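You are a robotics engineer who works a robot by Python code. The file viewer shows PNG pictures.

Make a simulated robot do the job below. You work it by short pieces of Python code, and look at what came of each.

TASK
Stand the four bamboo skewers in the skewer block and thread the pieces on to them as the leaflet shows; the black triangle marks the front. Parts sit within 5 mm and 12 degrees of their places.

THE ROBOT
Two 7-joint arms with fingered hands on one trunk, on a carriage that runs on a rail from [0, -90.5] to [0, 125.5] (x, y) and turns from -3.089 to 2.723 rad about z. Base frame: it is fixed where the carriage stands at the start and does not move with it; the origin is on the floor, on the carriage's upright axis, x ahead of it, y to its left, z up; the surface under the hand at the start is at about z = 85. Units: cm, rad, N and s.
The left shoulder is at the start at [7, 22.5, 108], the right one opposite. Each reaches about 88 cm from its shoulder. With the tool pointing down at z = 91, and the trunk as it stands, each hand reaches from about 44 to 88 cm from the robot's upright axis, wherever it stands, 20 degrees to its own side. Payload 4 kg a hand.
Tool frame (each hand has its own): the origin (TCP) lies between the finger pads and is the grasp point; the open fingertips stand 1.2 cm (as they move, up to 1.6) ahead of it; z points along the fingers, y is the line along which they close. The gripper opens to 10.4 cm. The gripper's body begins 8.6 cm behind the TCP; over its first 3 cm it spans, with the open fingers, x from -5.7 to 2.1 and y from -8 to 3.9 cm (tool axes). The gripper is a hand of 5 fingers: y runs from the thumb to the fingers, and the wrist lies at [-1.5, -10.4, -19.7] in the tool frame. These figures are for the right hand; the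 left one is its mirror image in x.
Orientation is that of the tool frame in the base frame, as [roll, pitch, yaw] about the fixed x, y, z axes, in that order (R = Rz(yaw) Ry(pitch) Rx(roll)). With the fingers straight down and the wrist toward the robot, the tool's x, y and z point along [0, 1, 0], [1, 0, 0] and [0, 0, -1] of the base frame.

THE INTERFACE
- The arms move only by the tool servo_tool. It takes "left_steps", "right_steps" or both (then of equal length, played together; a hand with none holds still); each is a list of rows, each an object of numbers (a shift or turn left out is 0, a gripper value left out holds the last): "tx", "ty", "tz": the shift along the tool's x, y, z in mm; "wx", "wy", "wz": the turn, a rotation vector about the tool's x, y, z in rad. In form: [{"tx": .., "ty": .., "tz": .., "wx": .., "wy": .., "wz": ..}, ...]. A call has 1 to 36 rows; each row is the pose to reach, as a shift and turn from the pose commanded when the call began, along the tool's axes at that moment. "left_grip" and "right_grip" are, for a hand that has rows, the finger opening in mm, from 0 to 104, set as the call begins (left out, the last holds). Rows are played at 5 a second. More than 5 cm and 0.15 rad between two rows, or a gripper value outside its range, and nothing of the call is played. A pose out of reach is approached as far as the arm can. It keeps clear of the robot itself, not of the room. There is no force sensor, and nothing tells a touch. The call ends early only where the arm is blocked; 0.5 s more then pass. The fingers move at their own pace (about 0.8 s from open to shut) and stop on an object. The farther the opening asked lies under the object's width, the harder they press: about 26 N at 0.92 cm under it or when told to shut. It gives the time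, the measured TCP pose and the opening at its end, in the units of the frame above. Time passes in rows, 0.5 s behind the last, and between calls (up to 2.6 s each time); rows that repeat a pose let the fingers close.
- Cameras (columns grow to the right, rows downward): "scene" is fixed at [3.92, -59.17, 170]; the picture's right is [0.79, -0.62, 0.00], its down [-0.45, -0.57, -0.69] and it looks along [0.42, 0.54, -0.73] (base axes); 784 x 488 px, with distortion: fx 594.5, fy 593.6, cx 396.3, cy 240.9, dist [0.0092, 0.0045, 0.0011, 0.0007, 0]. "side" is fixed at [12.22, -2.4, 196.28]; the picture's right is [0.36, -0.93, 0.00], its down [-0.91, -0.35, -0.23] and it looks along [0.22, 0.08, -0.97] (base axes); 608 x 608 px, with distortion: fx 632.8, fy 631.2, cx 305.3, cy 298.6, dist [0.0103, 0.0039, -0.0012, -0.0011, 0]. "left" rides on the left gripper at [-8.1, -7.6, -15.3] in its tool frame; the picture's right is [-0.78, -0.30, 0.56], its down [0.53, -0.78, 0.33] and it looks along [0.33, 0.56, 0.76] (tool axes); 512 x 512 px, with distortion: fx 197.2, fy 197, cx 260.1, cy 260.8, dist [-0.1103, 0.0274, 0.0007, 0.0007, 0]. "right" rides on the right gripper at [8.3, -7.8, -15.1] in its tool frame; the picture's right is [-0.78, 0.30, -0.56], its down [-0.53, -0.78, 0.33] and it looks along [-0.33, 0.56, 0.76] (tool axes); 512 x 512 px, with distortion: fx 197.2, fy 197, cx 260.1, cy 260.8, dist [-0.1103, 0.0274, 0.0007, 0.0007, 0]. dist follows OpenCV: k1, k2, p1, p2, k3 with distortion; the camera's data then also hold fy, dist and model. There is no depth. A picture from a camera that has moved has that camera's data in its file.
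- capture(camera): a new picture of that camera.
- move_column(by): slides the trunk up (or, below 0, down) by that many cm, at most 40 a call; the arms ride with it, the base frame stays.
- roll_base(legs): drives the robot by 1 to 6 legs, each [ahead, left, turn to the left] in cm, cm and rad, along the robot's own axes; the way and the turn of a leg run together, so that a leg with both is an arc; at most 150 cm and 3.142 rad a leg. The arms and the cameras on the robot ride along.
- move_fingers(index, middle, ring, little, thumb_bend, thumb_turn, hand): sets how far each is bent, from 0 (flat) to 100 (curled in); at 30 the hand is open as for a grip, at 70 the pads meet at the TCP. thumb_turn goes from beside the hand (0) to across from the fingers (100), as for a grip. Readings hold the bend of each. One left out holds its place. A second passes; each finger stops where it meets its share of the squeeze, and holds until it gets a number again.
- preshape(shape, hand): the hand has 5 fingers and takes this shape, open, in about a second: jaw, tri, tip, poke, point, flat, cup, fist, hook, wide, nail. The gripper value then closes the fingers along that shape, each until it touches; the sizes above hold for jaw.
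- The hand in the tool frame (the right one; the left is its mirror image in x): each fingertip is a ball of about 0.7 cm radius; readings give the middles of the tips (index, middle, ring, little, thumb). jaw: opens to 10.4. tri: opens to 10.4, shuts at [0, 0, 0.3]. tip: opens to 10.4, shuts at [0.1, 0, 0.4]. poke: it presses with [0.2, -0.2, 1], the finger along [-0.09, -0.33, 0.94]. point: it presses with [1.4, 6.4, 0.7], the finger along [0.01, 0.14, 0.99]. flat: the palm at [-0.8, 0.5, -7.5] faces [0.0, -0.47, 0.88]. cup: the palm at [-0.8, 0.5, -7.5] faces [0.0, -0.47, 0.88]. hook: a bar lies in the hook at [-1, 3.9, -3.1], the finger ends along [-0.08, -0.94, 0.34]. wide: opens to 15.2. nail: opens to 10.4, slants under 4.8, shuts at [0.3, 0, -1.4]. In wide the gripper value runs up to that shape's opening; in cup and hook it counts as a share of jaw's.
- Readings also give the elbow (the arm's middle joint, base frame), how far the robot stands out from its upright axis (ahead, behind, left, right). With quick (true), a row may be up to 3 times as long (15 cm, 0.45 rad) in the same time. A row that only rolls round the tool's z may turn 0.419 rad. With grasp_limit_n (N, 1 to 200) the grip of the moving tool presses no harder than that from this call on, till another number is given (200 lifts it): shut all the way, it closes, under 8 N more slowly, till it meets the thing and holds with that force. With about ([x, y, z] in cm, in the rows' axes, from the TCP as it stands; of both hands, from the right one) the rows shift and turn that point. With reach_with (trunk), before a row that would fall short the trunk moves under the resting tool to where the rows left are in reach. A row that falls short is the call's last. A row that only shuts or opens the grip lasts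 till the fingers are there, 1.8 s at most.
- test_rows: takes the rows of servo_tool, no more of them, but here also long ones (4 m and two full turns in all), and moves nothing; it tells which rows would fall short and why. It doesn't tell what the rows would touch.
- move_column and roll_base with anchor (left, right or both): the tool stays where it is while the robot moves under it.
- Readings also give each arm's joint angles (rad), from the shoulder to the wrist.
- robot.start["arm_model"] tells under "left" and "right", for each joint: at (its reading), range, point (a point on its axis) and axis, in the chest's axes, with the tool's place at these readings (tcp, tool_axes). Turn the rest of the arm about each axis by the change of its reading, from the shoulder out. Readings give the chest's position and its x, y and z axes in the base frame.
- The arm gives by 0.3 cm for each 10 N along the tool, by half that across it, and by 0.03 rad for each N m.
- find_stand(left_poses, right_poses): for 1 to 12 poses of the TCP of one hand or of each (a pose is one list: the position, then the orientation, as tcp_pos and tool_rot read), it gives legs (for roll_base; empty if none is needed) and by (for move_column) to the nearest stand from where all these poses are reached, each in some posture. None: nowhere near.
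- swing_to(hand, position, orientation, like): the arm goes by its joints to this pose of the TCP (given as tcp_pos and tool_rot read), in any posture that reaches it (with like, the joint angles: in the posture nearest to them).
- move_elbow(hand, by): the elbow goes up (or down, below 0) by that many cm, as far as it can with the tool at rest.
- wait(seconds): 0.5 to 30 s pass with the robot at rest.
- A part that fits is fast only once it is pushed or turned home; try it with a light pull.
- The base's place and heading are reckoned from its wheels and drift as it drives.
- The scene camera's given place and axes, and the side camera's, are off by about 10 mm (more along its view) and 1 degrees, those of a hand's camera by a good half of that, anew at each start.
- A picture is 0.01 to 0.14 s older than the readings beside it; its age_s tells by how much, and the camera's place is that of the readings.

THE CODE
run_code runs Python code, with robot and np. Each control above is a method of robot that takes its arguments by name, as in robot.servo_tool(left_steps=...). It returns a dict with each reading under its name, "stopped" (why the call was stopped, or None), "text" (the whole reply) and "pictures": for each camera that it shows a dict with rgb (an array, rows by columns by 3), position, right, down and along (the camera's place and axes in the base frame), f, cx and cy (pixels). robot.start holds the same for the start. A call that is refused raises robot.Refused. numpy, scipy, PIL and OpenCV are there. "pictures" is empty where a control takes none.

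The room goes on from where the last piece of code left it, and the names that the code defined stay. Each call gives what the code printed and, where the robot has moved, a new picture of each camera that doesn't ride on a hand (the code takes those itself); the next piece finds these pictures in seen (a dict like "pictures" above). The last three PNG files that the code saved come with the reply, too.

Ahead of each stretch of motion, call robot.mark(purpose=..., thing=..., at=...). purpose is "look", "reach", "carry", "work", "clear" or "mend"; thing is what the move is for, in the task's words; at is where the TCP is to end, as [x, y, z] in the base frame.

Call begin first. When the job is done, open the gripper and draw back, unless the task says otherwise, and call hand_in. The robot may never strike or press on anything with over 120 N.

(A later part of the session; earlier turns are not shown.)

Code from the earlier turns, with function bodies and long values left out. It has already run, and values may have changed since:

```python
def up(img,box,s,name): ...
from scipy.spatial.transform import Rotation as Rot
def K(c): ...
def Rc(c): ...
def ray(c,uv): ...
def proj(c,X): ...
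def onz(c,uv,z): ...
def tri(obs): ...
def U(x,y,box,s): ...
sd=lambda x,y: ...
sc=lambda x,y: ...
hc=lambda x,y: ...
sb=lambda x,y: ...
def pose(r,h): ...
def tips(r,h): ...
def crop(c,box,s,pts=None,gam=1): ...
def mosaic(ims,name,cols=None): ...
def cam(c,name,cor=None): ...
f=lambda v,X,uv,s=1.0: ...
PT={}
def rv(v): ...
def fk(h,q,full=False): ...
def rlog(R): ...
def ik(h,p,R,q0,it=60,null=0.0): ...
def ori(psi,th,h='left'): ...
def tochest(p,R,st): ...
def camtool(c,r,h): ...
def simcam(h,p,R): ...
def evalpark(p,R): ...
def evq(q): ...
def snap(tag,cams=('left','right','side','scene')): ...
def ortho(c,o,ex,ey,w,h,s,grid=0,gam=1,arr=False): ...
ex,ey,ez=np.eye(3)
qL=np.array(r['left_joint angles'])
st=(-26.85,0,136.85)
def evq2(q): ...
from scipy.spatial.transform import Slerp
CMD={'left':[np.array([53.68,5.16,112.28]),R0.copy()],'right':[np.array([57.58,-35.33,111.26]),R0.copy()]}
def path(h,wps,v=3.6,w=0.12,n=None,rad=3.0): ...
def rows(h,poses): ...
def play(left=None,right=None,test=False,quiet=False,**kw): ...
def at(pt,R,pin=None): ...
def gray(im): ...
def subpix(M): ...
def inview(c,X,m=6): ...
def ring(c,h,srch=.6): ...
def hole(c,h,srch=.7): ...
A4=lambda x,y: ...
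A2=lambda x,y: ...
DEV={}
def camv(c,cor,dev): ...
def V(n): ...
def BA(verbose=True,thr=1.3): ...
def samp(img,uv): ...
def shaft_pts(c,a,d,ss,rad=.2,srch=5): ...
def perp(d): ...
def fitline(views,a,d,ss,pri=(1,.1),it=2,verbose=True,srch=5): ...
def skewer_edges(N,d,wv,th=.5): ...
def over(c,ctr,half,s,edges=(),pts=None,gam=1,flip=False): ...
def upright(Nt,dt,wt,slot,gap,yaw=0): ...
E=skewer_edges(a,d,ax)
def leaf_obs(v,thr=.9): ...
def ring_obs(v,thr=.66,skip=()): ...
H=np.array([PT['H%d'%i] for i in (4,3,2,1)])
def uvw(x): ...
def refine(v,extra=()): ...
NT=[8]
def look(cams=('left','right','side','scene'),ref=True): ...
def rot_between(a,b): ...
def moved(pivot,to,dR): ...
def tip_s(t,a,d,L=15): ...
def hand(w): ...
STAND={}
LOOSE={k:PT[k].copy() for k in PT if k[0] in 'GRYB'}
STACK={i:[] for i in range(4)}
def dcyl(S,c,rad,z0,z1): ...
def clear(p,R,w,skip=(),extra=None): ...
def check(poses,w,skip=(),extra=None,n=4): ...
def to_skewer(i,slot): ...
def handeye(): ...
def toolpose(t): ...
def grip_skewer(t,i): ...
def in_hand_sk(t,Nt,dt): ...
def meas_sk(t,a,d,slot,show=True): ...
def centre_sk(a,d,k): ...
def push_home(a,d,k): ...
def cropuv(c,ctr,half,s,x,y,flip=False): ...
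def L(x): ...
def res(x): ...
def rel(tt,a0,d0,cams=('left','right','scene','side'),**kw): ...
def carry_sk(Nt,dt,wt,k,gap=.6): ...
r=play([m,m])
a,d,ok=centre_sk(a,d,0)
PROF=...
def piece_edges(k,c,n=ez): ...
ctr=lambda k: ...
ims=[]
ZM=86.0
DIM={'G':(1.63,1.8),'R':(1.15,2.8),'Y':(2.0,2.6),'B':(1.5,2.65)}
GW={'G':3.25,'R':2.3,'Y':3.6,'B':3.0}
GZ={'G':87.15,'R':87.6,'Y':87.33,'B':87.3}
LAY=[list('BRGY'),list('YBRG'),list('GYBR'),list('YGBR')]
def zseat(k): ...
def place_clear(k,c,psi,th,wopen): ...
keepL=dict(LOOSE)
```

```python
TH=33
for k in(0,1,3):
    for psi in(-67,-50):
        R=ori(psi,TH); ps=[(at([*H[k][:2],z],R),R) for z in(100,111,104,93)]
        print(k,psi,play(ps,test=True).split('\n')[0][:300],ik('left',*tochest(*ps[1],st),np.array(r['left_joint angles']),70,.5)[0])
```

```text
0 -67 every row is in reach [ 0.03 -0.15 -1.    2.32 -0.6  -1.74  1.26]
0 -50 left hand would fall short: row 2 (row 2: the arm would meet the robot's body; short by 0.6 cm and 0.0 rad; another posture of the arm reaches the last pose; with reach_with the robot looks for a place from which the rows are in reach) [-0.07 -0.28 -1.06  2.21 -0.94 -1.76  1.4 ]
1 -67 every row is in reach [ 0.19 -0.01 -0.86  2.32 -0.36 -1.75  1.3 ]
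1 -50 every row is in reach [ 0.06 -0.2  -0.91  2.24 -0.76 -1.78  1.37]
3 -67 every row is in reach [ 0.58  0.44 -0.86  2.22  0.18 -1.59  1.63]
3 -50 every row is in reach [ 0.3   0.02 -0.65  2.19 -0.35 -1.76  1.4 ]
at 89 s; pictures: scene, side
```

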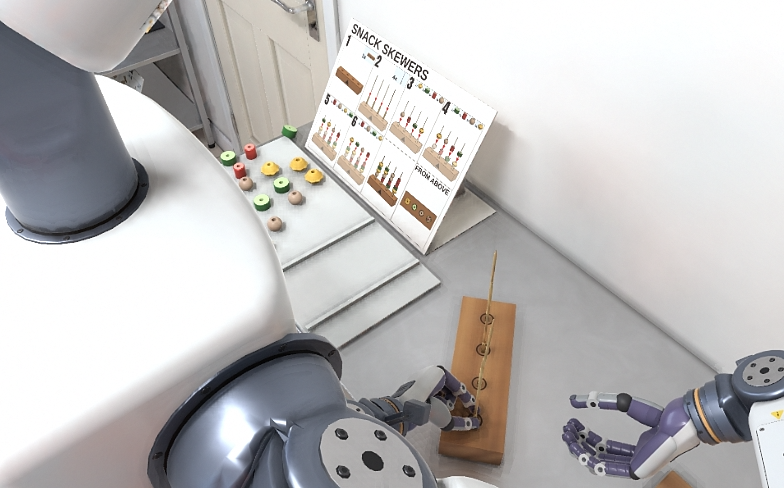

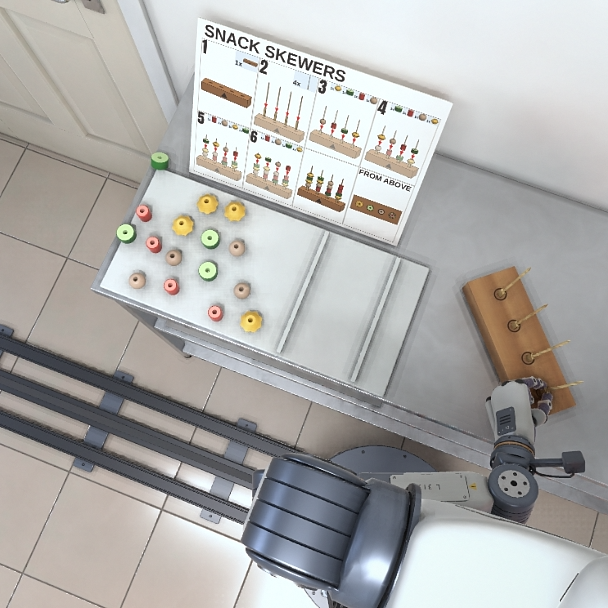

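```python
import itertools,functools
names=sorted(LOOSE); PS=list(range(-90,41,10)); keepL=dict(LOOSE)
CL={}; REACH={}
for n in names:
    for psi in PS:
        R=ori(psi,TH); c=n[0]; z=GZ[c]-(.6 if n=='G1' else 0); o={}
        for dz in(0,1.5):
            for kk,v in clear(at([*LOOSE[n][:2],z+dz],R),R,GW[c]+1.3,skip=[n,'table']).items(): o[kk]=min(v,o.get(kk,9))
        CL[n,psi]=o
        q,e,m=ik('left',*tochest(at([*LOOSE[n][:2],z],R),R,st),np.array([.1,1.1,-.9,1.6,.1,-.4,1.8]),50,.5); REACH[n,psi]=(e<.003 and m>.15 and q[3]>.45)
    print(n,[p for p in PS if REACH[n,p]])
seq=[c for L_ in LAY for c in L_]
def best(n,rem):
    out=(-9,None)
    for psi in PS:
        if not REACH[n,psi]: continue
        m=min(v for kk,v in CL[n,psi].items() if kk in rem or kk=='leaflet'); s_=min(m,1.3)-.004*abs(psi+45)
        if s_>out[0]: out=(s_,psi,m)
    return out
@functools.lru_cache(None)
def solve(rem):
    i=16-len(rem)
    if i==16: return 0,()
    b=(1e9,None)
    for n in rem:
        if n[0]!=seq[i]: continue
        r2=tuple(x for x in rem if x!=n); o=best(n,set(r2)); c,rest=solve(r2); c+=(1.4-o[0])**2
        if c<b[0]: b=(c,((n,)+tuple(o[1:]),)+rest)
    return b
c,PLAN=solve(tuple(names)); print(c); print([(x[0],x[1],round(x[2],1)) if len(x)>2 else x for x in PLAN])
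```

```text
B1 [-90, -80, -70, -60, -50, -40, -30, -20, -10, 0, 10, 20, 30, 40]
B2 [-90, -80, -70, -60, -50, -40, -30, -20, -10, 0, 10, 20, 30, 40]
B3 [-90, -80, -70, -60, -50, -40, -30, -20, -10, 0, 10, 20, 30, 40]
B4 [-90, -80, -70, -60, -50, -40, -30, -20, -10, 0, 10, 20, 30, 40]
G1 [-30, -20, -10, 0, 10, 20, 30, 40]
G2 [-60, -50, -40, -30, -20, -10, 0, 10, 20, 30, 40]
G3 [-90, -80, -70, -60, -50, -40, -30, -20, -10, 0, 10, 20, 30, 40]
G4 [-90, -80, -70, -60, -50, -40, -30, -20, -10, 0, 10, 20, 30, 40]
R1 [-60, -50, -40, -30, -20, -10, 0, 10, 20, 30, 40]
R2 [-80, -70, -60, -50, -40, -30, -20, -10, 0, 10, 20, 30, 40]
R3 [-90, -80, -70, -60, -30, -20, -10, 0, 10, 20, 30, 40]
R4 [-90, -80, -40, -30, -20, -10, 0, 10, 20, 30, 40]
Y1 [-80, -70, -60, -50, -40, -30, -20, -10, 0, 10, 20, 30, 40]
Y2 [-90, -80, -70, -60, -50, -40, -30, -20, -10, 0, 10, 20, 30, 40]
Y3 [-80, -70, -60, -50, -40, -30, -20, -10, 0, 10, 20, 30, 40]
Y4 [-90, -80, -50, -40, -30, -20, -10, 0, 10, 20, 30, 40]
1.2031268731821336
[('B1', -50, np.float64(3.5)), ('R3', -30, np.float64(1.7)), ('G1', -30, np.float64(2.6)), ('Y1', -60, np.float64(0.6)), ('Y2', -70, np.float64(1.3)), ('B2', 40, np.float64(1.5)), ('R4', -40, np.float64(2.4)), ('G2', -50, np.float64(2.3)), ('G4', -40, np.float64(1.5)), ('Y4', -20, np.float64(1.4)), ('B4', -50, np.float64(2.5)), ('R1', -50, np.float64(1.6)), ('Y3', -70, np.float64(1.4)), ('G3', -60, np.float64(1.4)), ('B3', -50, np.float64(5.1)), ('R2', -50, 9)]
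at 89 s; pictures: none, as the robot has not moved
```

```python
PS=list(range(-120,61,10))
for n in names:
    for psi in PS:
        if (n,psi) in CL: continue
        R=ori(psi,TH); c=n[0]; z=GZ[c]-(.6 if n=='G1' else 0); o={}
        for dz in(0,1.5):
            for kk,v in clear(at([*LOOSE[n][:2],z+dz],R),R,GW[c]+1.3,skip=[n,'table']).items(): o[kk]=min(v,o.get(kk,9))
        CL[n,psi]=o
        q,e,m=ik('left',*tochest(at([*LOOSE[n][:2],z],R),R,st),np.array([.1,1.1,-.9,1.6,.1,-.4,1.8]),50,.5); REACH[n,psi]=(e<.003 and m>.15 and q[3]>.45)
@functools.lru_cache(None)
def solve(rem):
    i=16-len(rem)
    if i==16: return 0,()
    b=(1e9,None)
    for n in rem:
        if n[0]!=seq[i] or (n=='G1' and i<7): continue
        r2=tuple(x for x in rem if x!=n); o=best(n,set(r2)); c,rest=solve(r2); c+=(1.4-o[0])**2
        if c<b[0]: b=(c,((n,)+tuple(o[1:]),)+rest)
    return b
c,PLAN=solve(tuple(names)); print(c); print([(x[0],x[1],float(round(x[2],1))) for x in PLAN])
for n in names: print(n,[(p,float(round(min(v for kk,v in CL[n,p].items() if kk[0]!='S' and kk!='block'),1))) for p in PS if REACH[n,p] and min(v for kk,v in CL[n,p].items() if kk[0]!='S' and kk!='block')>.3])
c=V('side0'); c2=V('scene0'); c3=V('left0'); c4=V('left2')
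mosaic([over(x,LOOSE['G1']-ez*.9,w,400/(2*w),piece_edges('G',LOOSE['G1']-ez*1.),gam=.8) for x,w in[(c,18),(c2,16),(c3,18),(c4,16)]],'a.png')
```

```text
1.2031268731821336
[('B1', -50, 3.5), ('R3', -30, 1.7), ('G2', -50, 2.3), ('Y1', -60, 0.6), ('Y2', -70, 1.3), ('B2', 40, 1.5), ('R4', -40, 2.4), ('G1', -30, 2.6), ('G4', -40, 1.5), ('Y4', -20, 1.4), ('B4', -50, 2.5), ('R1', -50, 1.6), ('Y3', -70, 1.4), ('G3', -60, 1.4), ('B3', -50, 5.1), ('R2', -50, 9.0)]
B1 [(-90, 1.8), (-80, 2.0), (-70, 2.5), (-60, 3.0), (-50, 3.5), (-40, 3.2), (-30, 2.7), (-20, 2.3), (-10, 1.9), (0, 1.6), (10, 1.2), (20, 0.9), (30, 0.8), (40, 0.8), (50, 1.1), (60, 1.4)]
B2 []
B3 []
B4 [(-110, 0.4)]
G1 [(-30, 2.6), (-20, 2.2), (-10, 1.9), (0, 1.8), (10, 1.6), (20, 1.3), (30, 1.1), (40, 1.0)]
G2 [(-60, 1.8), (-50, 2.3), (-40, 1.9), (-30, 1.5), (-20, 1.1), (-10, 0.8), (0, 0.4), (40, 0.5)]
G3 []
G4 [(10, 0.6)]
R1 [(-60, 0.7), (-50, 1.1), (-40, 0.9), (-30, 0.7), (-20, 0.4)]
R2 []
R3 [(-10, 0.5), (0, 0.8), (10, 0.8), (20, 1.1), (30, 1.5), (40, 2.0), (50, 1.8), (60, 1.7)]
R4 [(-110, 0.8), (-100, 1.1), (-90, 0.5), (-80, 0.5), (-40, 2.4), (-30, 1.9), (-20, 1.6), (-10, 1.3), (0, 1.0), (10, 0.7), (20, 0.5), (30, 0.4), (40, 0.5), (50, 0.8), (60, 1.1)]
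Y1 [(-70, 0.3), (-60, 0.6)]
Y2 []
Y3 []
Y4 [(-10, 0.6), (0, 0.6), (10, 0.8), (20, 1.1), (30, 1.7), (40, 2.2), (50, 2.7), (60, 3.2)]
at 89 s; pictures: a.png
```

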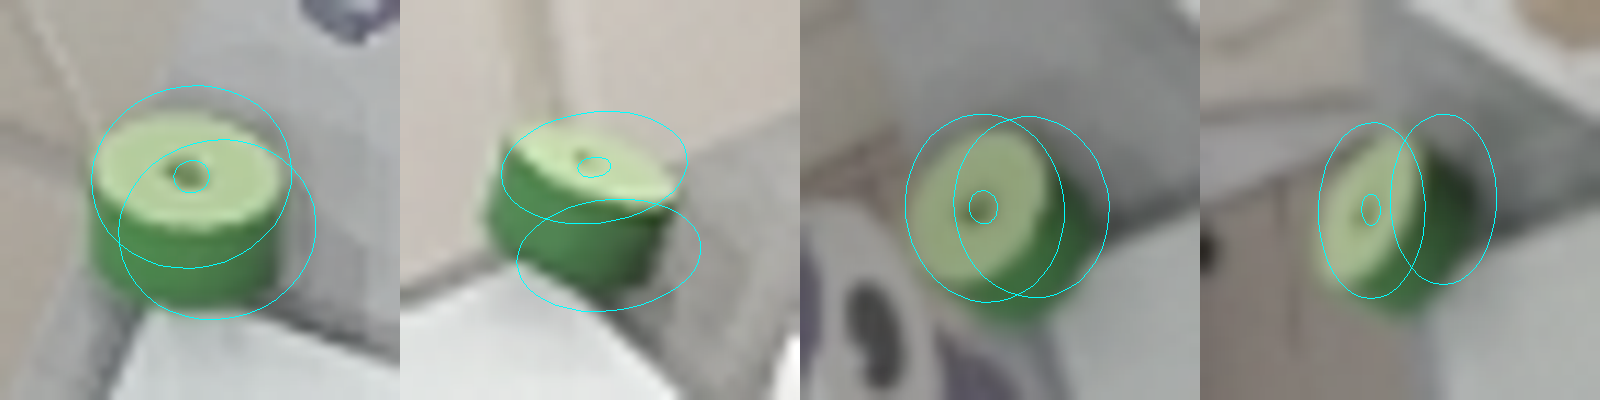

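```python
ORDER=['B1','R4','G2','Y4','Y1','B4','R3','G4','G1','Y2','B2','R2','Y3','G3','B3','R1']
for i,n in enumerate(ORDER): print(n,best(n,set(ORDER[i+1:]))[1:],end='; ')
PINP=np.array([-0.02,0.12,0.37])
def to_piece(n,psi,first=None,up=3.0,th=None):
    """from the block: back off, travel, and come down to just above the piece"""
    p,R=CMD['left']; Rp=ori(psi,TH if th is None else th); g=np.array([*LOOSE[n][:2],GZ[n[0]]])
    u=R[:,2]*[1,1,0]; u/=np.linalg.norm(u)
    mid=Slerp([0,1],Rot.from_matrix([R,Rp]))(.93).as_matrix()
    w1=p-u*4.2+ez*2.2; w2=at(g+ez*(up+3.2),mid,PINP); dirn=(w1-w2)*[1,1,0]; w2=w2+dirn/np.linalg.norm(dirn)*1.5
    return [(p+ez*.1,R)]+path('left',[(w1,R,2.2),(w2,mid),(at(g+ez*up,Rp,PINP),Rp,1.9)],v=4.4,w=.13),g,Rp
pl,g,Rp=to_piece('B1',-50)
print(len(pl),check(pl,4.3),check(pl[3:],4.3)); print(play(pl,test=True)[:300])
```

```text
B1 (-50, np.float64(3.4967363517814647)); R4 (-40, np.float64(2.360791043540474)); G2 (-50, np.float64(2.2927625911017455)); Y4 (-20, np.float64(1.3744675713205097)); Y1 (-60, np.float64(0.6258797124935561)); B4 (-30, np.float64(1.2809802111198911)); R3 (-30, np.float64(1.6803197518355493)); G4 (20, np.float64(1.6000946831699934)); G1 (-30, np.float64(2.6271530169840016)); Y2 (-70, np.float64(1.29562236141813)); B2 (40, np.float64(1.5612610814030563)); R2 (-40, np.float64(1.5123042897123167)); Y3 (-40, np.float64(0.9154761957765318)); G3 (-50, np.float64(1.865991431741923)); B3 (-50, np.float64(8.479273980385708)); R1 (-50, 9); 23 [('block', (0.3, 0)), ('B1', (1.38, 22)), ('S1', (1.53, 0)), ('S0', (1.68, 0))] [('B1', (1.38, 19)), ('block', (2.19, 0)), ('table', (3.55, 19)), ('R2', (3.8, 19))]
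every row is in reach
left fingertips at the last pose, as now bent (base frame): [[30.5, 37.5, 90.4], [27.0, 40.2, 95.2], [25.7, 41.3, 94.8], [24.8, 42.2, 94.6], [28.9, 36.3, 90.5]]
at 89 s; pictures: scene, side
```

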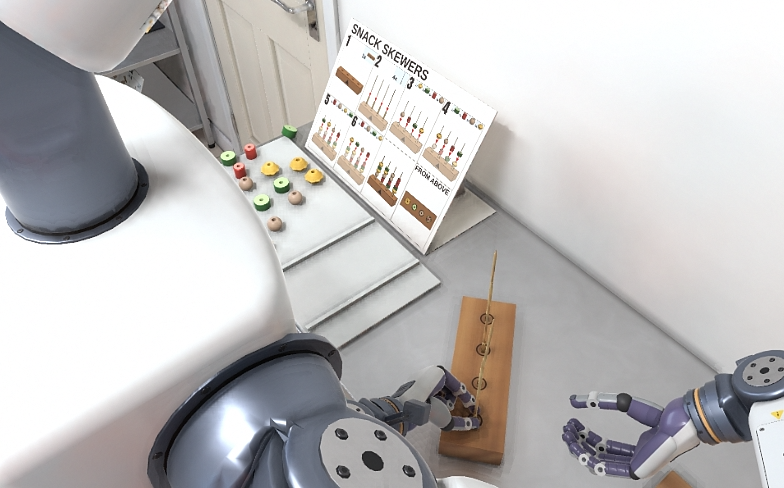

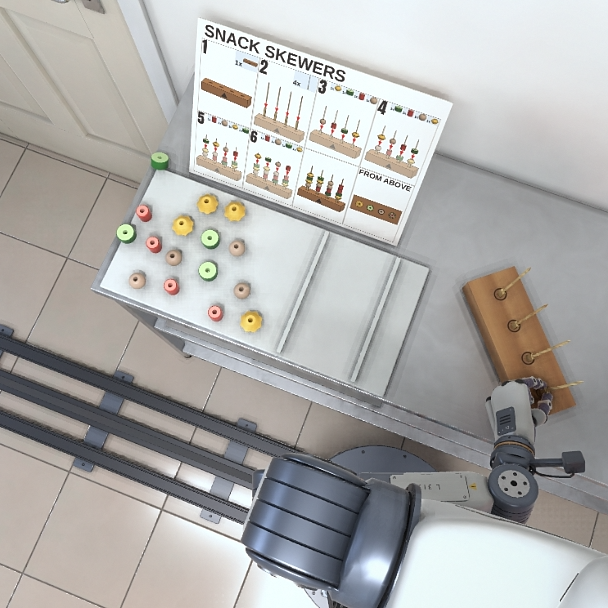

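```python
robot.mark(purpose='reach',thing='brown piece',at=list(at(g,Rp,PINP).round(1)))
r=play(pl,left_grip=43); print(r['left_fingertips'][0::4],r['left_elbow'])
PROF={'G':[(-.9,1.63),(.9,1.63)],'R':[(-1.4,1.15),(1.4,1.15)],'B':[(z,np.sqrt(1.5**2-z*z)) for z in(-1.33,-.8,0,.8,1.33)],'Y':[(-1.3,.7),(0,1.85),(1.3,.7)]}
def piece_obs(v):
    c=V(v); out=[]
    for k in LOOSE:
        if k=='G1': continue
        o=hole(c,LOOSE[k],.5)
        if o and o[1]>.85: out.append((v,k,o[0],.4))
    return out
def look_pieces():
    t=look(); 
    for k in LOOSE: PT[k]=LOOSE[k].copy()
    refine('left'+t,piece_obs('left'+t)); return t
t=look_pieces(); p,R=toolpose(t); print('tool by camera - cmd',p-CMD['left'][0],DEV['left'+t])
o=hole(V('left'+t),LOOSE['B1']); print(o,LOOSE['B1'],'pinch',p+R@PINP)
for k in range(4):
    a,d,_=fitline([V(c+t) for c in['right','side']],H[k]+ez*2,ez,np.arange(1,13.6,.3),verbose=False); ts=tip_s(t,a,d)[0]; STAND[k]=(a,d); print(k,uvw(a-H[k]),np.degrees(uvw(d)[:2]),'tip',uvw(a+15*d-H[k]),ts)
crop(V('left'+t),(100,100,512,512),2.2,proj(V('left'+t),list(LOOSE.values())),.8).save('a.png')
```

```text
t 94.8 left n 23 at [29.79 37.4  90.59] err [ 0.    0.12 -0.01] mrad [ 1. -1. -1.] open 4.22 q [-0.73  0.74  0.67  1.33  1.82 -0.65 -0.29]
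[[-0.02, 2.93, 0.39], [0.03, -2.9, 0.27]] [-7.83, 19.58, 117.7]
tool by camera - cmd [ 0.04  0.14 -0.01] [ 0.06  0.04 -0.01 -0.   -0.   -0.  ]
(array([261.77, 312.17]), 0.9196060299873352, array([30.04, 37.19, 88.51])) [30.02 37.19 88.51] pinch [30.06 37.33 90.29]
0 [-0.02  0.    2.  ] [-1.57  0.03] tip [-0.43  0.01 16.99] -0.32000000000004647
1 [ 0.05 -0.04  2.  ] [0.98 0.05] tip [ 0.31 -0.03 17.  ] -0.06000000000005201
2 [-0.06 -0.03  2.  ] [-1.62  0.09] tip [-0.48 -0.   16.99] -0.06000000000005201
3 [-0.04 -0.01  2.  ] [-1.72  0.15] tip [-0.49  0.03 16.99] -0.04000000000005244
at 95 s; pictures: scene, side, a.png
```

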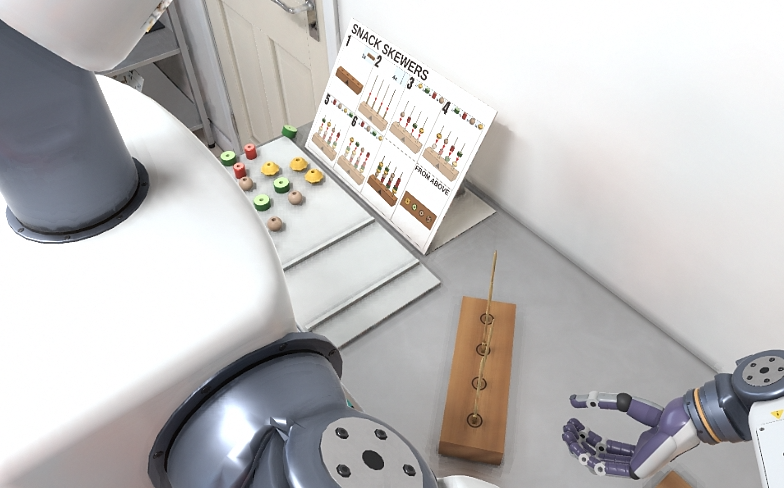

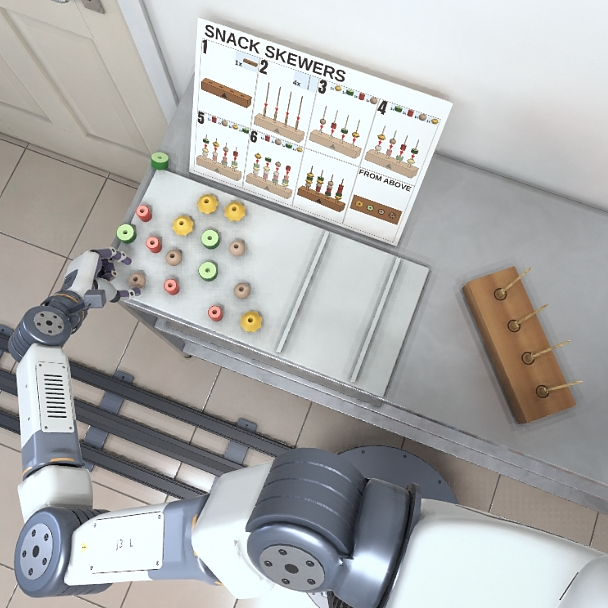

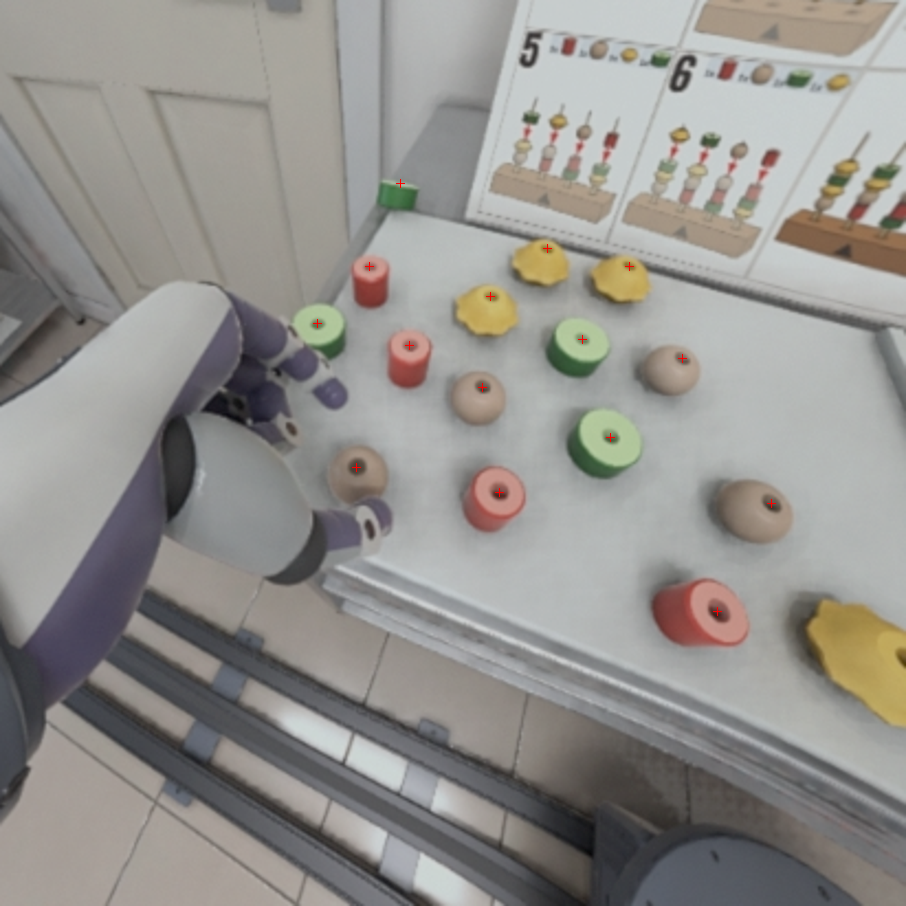

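```python
def grip_piece(t,n,force=6.5,gz=None):
    p,R=toolpose(t); o=hole(V('left'+t),LOOSE[n],.8); assert o and o[1]>.8,o
    g=np.array([*(.6*o[2][:2]+.4*LOOSE[n][:2]),gz or GZ[n[0]]]); dl=g-(p+R@PINP); print('delta',dl); assert np.linalg.norm(dl[:2])<.7
    pc,Rc_=CMD['left']
    play([(pc+dl*np.array([a_,a_,b_]),Rc_) for a_,b_ in[(.7,.3),(1,.72),(1,1)]])
    r=play([tuple(CMD['left'])],left_grip=0,grasp_limit_n=force); T=np.array(r['left_fingertips'])[[0,4]]; print(T.tolist(),'dist %.2f'%np.linalg.norm(T[0]-T[1]))
    return look_pieces()
GZ['B']=87.27
t=grip_piece(t,'B1'); c0=LOOSE['B1']-ez*1.3
print(hole(V('left'+t),LOOSE['B1'],.8),hole(V('side'+t),LOOSE['B1'],.8))
mosaic([over(V('left'+t),c0,32,9,piece_edges('B',c0),gam=.7),over(V('side'+t),c0,24,12)],'a.png')
```

```text
delta [-0.03 -0.14 -3.02]
t 95.7 left n 3 at [29.86 37.09 87.6 ] err [ 0.1  -0.05  0.02] mrad [ 1. -1. -1.] open 4.22 q [-0.64  0.71  0.62  1.25  1.82 -0.66 -0.38]
t 97.3 left n 1 at [29.85 37.12 87.62] err [ 0.09 -0.02  0.04] mrad [ 1. -2. -1.] open 1.98 q [-0.65  0.71  0.62  1.25  1.82 -0.66 -0.38]
[[0.0, 1.49, 0.39], [0.02, -2.06, 0.29]] dist 3.55
(array([258.35, 302.6 ]), 0.8506482243537903, array([29.78, 36.96, 88.51])) (array([135.06, 280.99]), 0.8796488046646118, array([29.69, 36.99, 88.51]))
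at 97 s; pictures: scene, side, a.png
```

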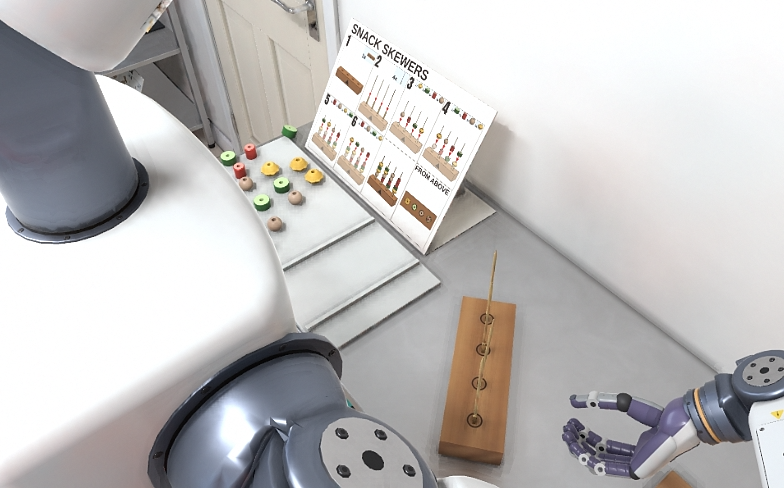

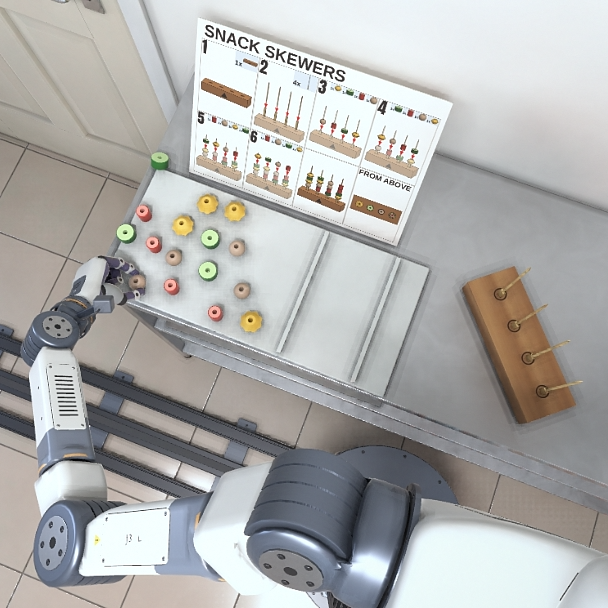

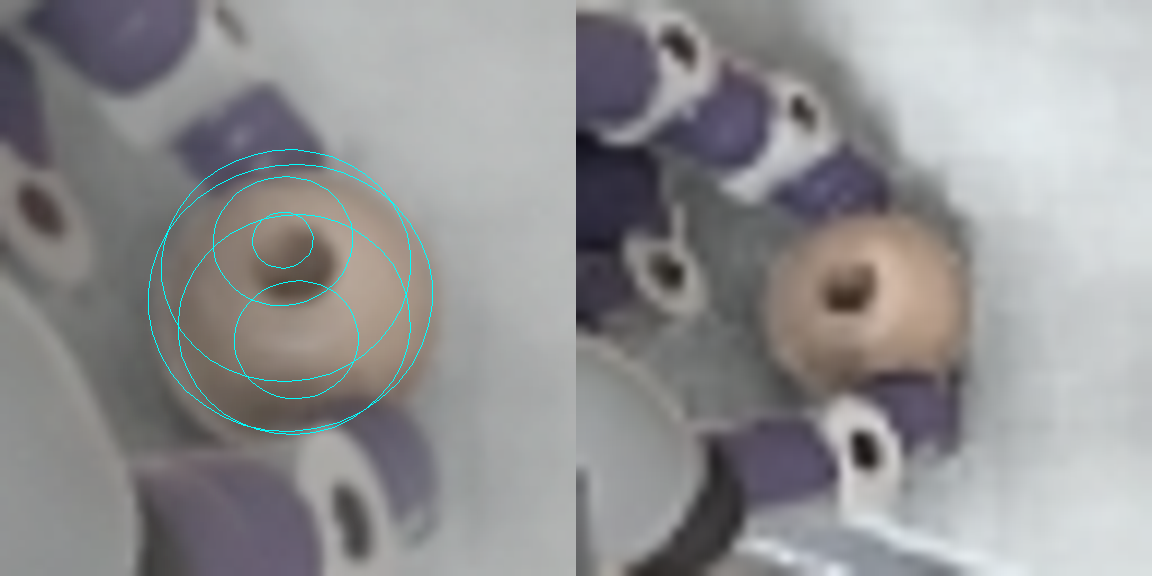

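```python
def tipof(k): a,d=STAND[k]; return a+d*(106.75-a[2])/d[2]
def carry_piece(n,k,ct,nt,psi=-67,gap=.7):
    """ct, nt: centre and axis of the held piece in the tool frame"""
    p0,R0_=CMD['left']; R=ori(psi,TH); R=rot_between(R@nt,ez)@R; h=DIM[n[0]][1]/2
    pt=tipof(k)+ez*(gap+h)-R@ct; u=R[:,2]*[1,1,0]; u/=np.linalg.norm(u)
    sl=Slerp([0,1],Rot.from_matrix([R0_,R])); dirn=(p0-pt)*[1,1,0]; dirn/=np.linalg.norm(dirn)
    pl=path('left',[(p0+ez*4.5,R0_,2.3),(pt+dirn*5+ez*1.6,sl(.95).as_matrix()),(pt,R,1.9)],v=4.2,w=.12)
    ext=np.array([[*ct,max(DIM[n[0]][0],h)]]); c1=check(pl[2:-2],GW[n[0]],skip=[n],extra=ext); tx=play(pl,test=True)
    print(len(pl),check(pl,GW[n[0]],skip=[n],extra=ext,n=3),c1[:2],tx.split('\n')[0][:250]); assert c1[0][1][0]>.6 and tx.startswith('every'); return pl
p,R=toolpose(t); top=hole(V('left'+t),LOOSE['B1'],.8)[2]; ct=R.T@(top-ez*1.28-p); nt=R.T@ez; print(ct,nt)
pl=carry_piece('B1',0,ct,nt); HELD=LOOSE.pop('B1')
robot.mark(purpose='carry',thing='brown piece to the first skewer',at=list(pl[-1][0].round(1)))
r=play(pl); print(r['left_fingertips'][0::4],r['left_elbow'])
t=look(); p,R=toolpose(t); cc=p+R@ct; E=piece_edges('B',cc,R@nt)
mosaic([over(V('left'+t),cc,40,7,E,gam=.7),over(V('right'+t),cc,35,8,E,flip=True),over(V('side'+t),cc,28,10,E),over(V('scene'+t),cc,28,10,E)],'a.png',2)
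crop(V('left'+t),(0,0,512,512),1.6).save('b.png')
```

```text
[ 0.16 -0.15  0.35] [-0.55  0.   -0.84]
23 [('S0', (0.47, 22)), ('table', (0.49, 0)), ('R3', (2.68, 3))] [('S0', (1.94, 18)), ('R3', (2.68, 1))] left hand would fall short: row 12, 13, 14, 15, 16, 17, 18, 19, 20, 21, 22, 23 (row 12: joint 4 at its end (1 is at the shoulder); short by 1.5 cm and 0.0 rad; another posture of the arm reaches the last pose; with reach_with the robot looks for a pl
Traceback (most recent call last):
  File "code69", line 12, in <module>
    pl=carry_piece('B1',0,ct,nt); HELD=LOOSE.pop('B1')
  File "code69", line 10, in carry_piece
    print(len(pl),check(pl,GW[n[0]],skip=[n],extra=ext,n=3),c1[:2],tx.split('\n')[0][:250]); assert c1[0][1][0]>.6 and tx.startswith('every'); return pl
                                                                                                    ^^^^^^^^^^^^^^^^^^^^^^^^^^^^^^^^^^^^^^^^^
AssertionError
at 97 s; pictures: scene, side
```

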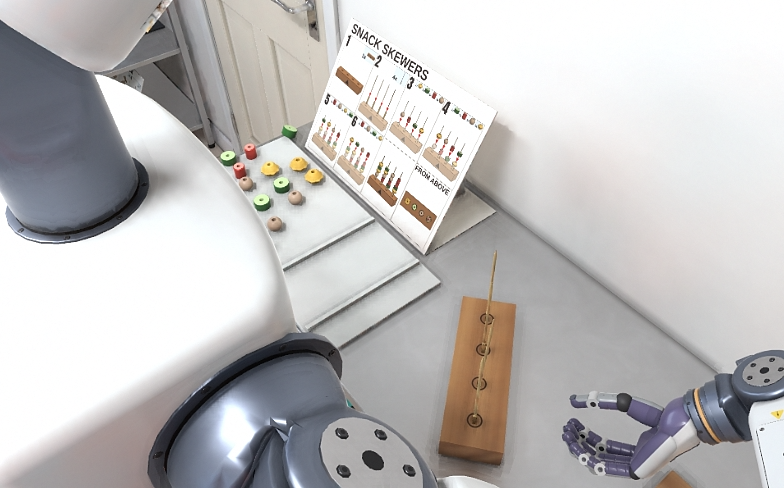

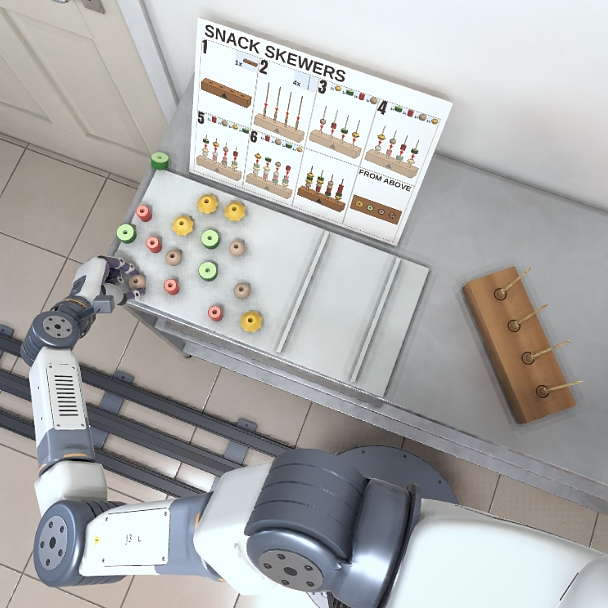

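```python
def carry_piece(n,k,ct,nt,psi=-67,gap=.7,xm=41):
    p0,R0_=CMD['left']; R=ori(psi,TH); R=rot_between(R@nt,ez)@R; h=DIM[n[0]][1]/2
    pt=tipof(k)+ez*(gap+h)-R@ct
    sl=Slerp([0,1],Rot.from_matrix([R0_,R])); fr=(p0[1]+3)/(p0[1]-pt[1]); pm=p0+ez*4.5+(pt-p0-ez*4.5)*fr; pm[0]=max(pm[0],xm); pm[2]-=1
    dirn=(pm-pt)*[1,1,0]; dirn/=np.linalg.norm(dirn)
    pl=path('left',[(p0+ez*4.5,R0_,2.3),(pm,sl(fr).as_matrix()),(pt+dirn*6+ez*1.7,sl(.95).as_matrix()),(pt,R,2.)],v=4.3,w=.12)
    ext=np.array([[*ct,max(DIM[n[0]][0],h)]]); c1=check(pl[2:-2],GW[n[0]],skip=[n],extra=ext); tx=play(pl,test=True)
    print(len(pl),check(pl,GW[n[0]],skip=[n],extra=ext,n=3),c1[:2],tx.split('\n')[0][:350]); assert c1[0][1][0]>.6 and tx.startswith('every'); return pl
pl=carry_piece('B1',0,ct,nt); HELD=LOOSE.pop('B1')
robot.mark(purpose='carry',thing='brown piece to the first skewer',at=list(pl[-1][0].round(1)))
r=play(pl); print(r['left_fingertips'][0::4],r['left_elbow'])
t=look(); p,R=toolpose(t); cc=p+R@ct; E=piece_edges('B',cc,R@nt)
mosaic([over(V('left'+t),cc,40,7,E,gam=.7),over(V('right'+t),cc,35,8,E,flip=True),over(V('side'+t),cc,28,10,E),over(V('scene'+t),cc,28,10,E)],'a.png',2)
crop(V('left'+t),(0,0,512,512),1.6).save('b.png')
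```

```text
24 [('table', (0.44, 0)), ('S0', (0.47, 23)), ('R3', (2.4, 3))] [('S0', (1.87, 19)), ('R3', (2.4, 1))] left hand would fall short: row 16, 17, 18, 19 (row 16: joint 4 at its end (1 is at the shoulder); short by 1.1 cm and 0.0 rad; another posture of the arm reaches the last pose; with reach_with the robot looks for a place from which the rows are in reach)
Traceback (most recent call last):
  File "code70", line 10, in <module>
    pl=carry_piece('B1',0,ct,nt); HELD=LOOSE.pop('B1')
  File "code70", line 9, in carry_piece
    print(len(pl),check(pl,GW[n[0]],skip=[n],extra=ext,n=3),c1[:2],tx.split('\n')[0][:350]); assert c1[0][1][0]>.6 and tx.startswith('every'); return pl
                                                                                                    ^^^^^^^^^^^^^^^^^^^^^^^^^^^^^^^^^^^^^^^^^
AssertionError
at 97 s; pictures: scene, side
```

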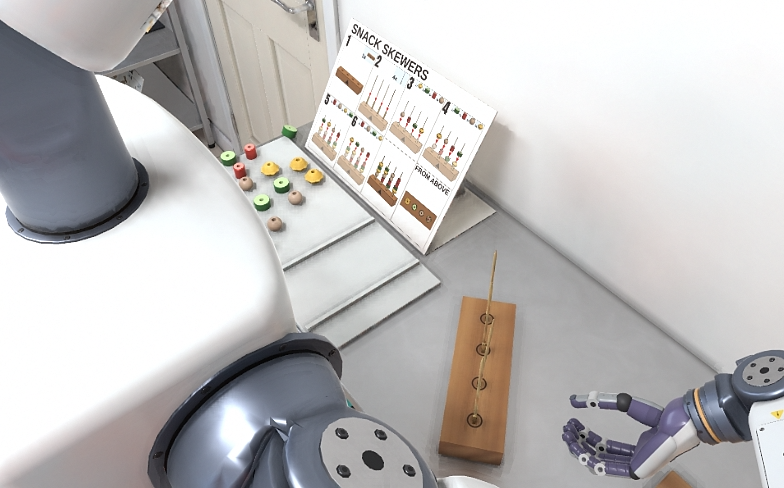

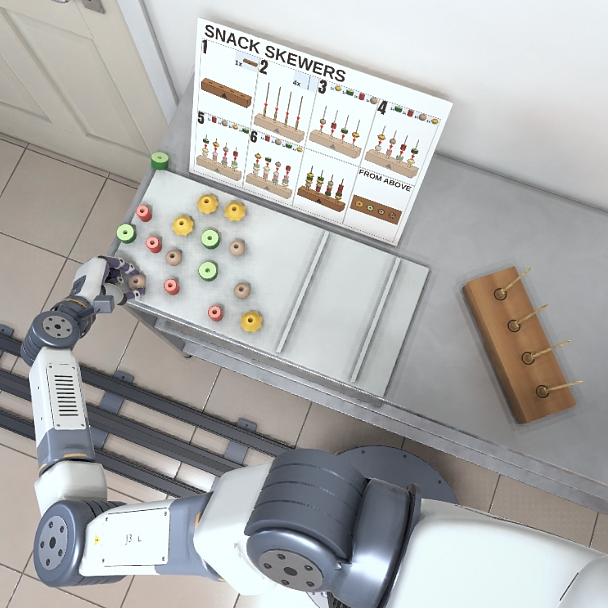

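```python
SH=np.array([7,st[0]+22.5,st[2]]); WR=np.array([1.5,-10.44,-19.73])
for q4 in(2.51,2.4,2.3):
    q=qL.copy(); q[3]=q4; print(q4,np.linalg.norm(fk('left',q,True)[2][5]-[7,22.5,0]))
def bow(pl,dmin=25.5):
    need=[]
    for p,R in pl:
        w=p+R@WR-SH; r2=dmin**2-w[1]**2-w[2]**2; need.append(max(0,np.sqrt(r2)-w[0]) if r2>0 else 0)
    need=np.array(need); n=len(pl); j=np.arange(n); out=np.zeros(n)
    if need.max()>0:
        i=need.argmax(); sh=np.where(j<=i,np.sin(np.pi/2*np.clip((j-max(1,i-10))/max(1,i-max(1,i-10)),0,1))**2,np.cos(np.pi/2*np.clip((j-i)/max(1,min(n-2,i+10)-i),0,1))**2)
        out=np.maximum(sh*need.max(),need)
    return [(p+ex*o,R) for (p,R),o in zip(pl,out)]
def carry_piece(n,k,ct,nt,psi=-67,gap=.7):
    p0,R0_=CMD['left']; R=ori(psi,TH); R=rot_between(R@nt,ez)@R; h=DIM[n[0]][1]/2
    pt=tipof(k)+ez*(gap+h)-R@ct
    sl=Slerp([0,1],Rot.from_matrix([R0_,R])); dirn=(p0-pt)*[1,1,0]; dirn/=np.linalg.norm(dirn)
    pl=bow(path('left',[(p0+ez*4.5,R0_,2.3),(pt+dirn*6+ez*1.7,sl(.95).as_matrix()),(pt,R,2.)],v=3.9,w=.12))
    ext=np.array([[*ct,max(DIM[n[0]][0],h)]]); c1=check(pl[2:-2],GW[n[0]],skip=[n],extra=ext); tx=play(pl,test=True)
    stp=max(np.linalg.norm(a_[0]-b_[0]) for a_,b_ in zip(pl,pl[1:]))
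    print(len(pl),'step %.1f'%stp,check(pl,GW[n[0]],skip=[n],extra=ext,n=3),c1[:2],tx.split('\n')[0][:350]); assert c1[0][1][0]>.6 and tx.startswith('every') and stp<5; return pl
pl=carry_piece('B1',0,ct,nt); HELD=LOOSE.pop('B1'); print(np.array([p for p,R in pl]).round(0).tolist())
robot.mark(purpose='carry',thing='brown piece to the first skewer',at=list(pl[-1][0].round(1)))
r=play(pl); print(r['left_fingertips'][0::4],r['left_elbow'])
t=look(); p,R=toolpose(t); cc=p+R@ct; E=piece_edges('B',cc,R@nt)
mosaic([over(V('left'+t),cc,40,7,E,gam=.7),over(V('right'+t),cc,35,8,E,flip=True),over(V('side'+t),cc,28,10,E),over(V('scene'+t),cc,28,10,E)],'a.png',2)
crop(V('left'+t),(0,0,512,512),1.6).save('b.png')
```

```text
2.51 24.381733167698407
2.4 27.713373796319093
2.3 30.6718509312219
25 step 4.1 [('table', (0.46, 0)), ('S0', (0.47, 24)), ('R3', (2.75, 3))] [('S0', (1.91, 20)), ('R3', (2.75, 1))] every row is in reach
[[30.0, 37.0, 88.0], [30.0, 37.0, 90.0], [30.0, 36.0, 92.0], [30.0, 33.0, 93.0], [30.0, 29.0, 94.0], [31.0, 25.0, 95.0], [31.0, 22.0, 96.0], [32.0, 18.0, 97.0], [33.0, 14.0, 98.0], [35.0, 11.0, 100.0], [36.0, 7.0, 101.0], [38.0, 4.0, 102.0], [40.0, -0.0, 103.0], [41.0, -4.0, 104.0], [42.0, -7.0, 105.0], [42.0, -11.0, 106.0], [42.0, -15.0, 107.0], [42.0, -18.0, 108.0], [41.0, -22.0, 109.0], [39.0, -26.0, 110.0], [38.0, -29.0, 111.0], [37.0, -31.0, 110.0], [36.0, -33.0, 110.0], [36.0, -35.0, 109.0], [36.0, -35.0, 109.0]]
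t 102.8 left n 25 at [ 36.31 -35.34 109.15] err [ 0.14  0.05 -0.  ] mrad [ 1. -0.  2.] open 1.86 q [ 0.13 -0.01 -1.07  2.29 -0.51 -1.75  1.44]
[[-0.15, 1.43, 0.4], [-0.14, -2.07, 0.32]] [12.45, -6.67, 103.33]
at 103 s; pictures: scene, side, a.png, b.png
```

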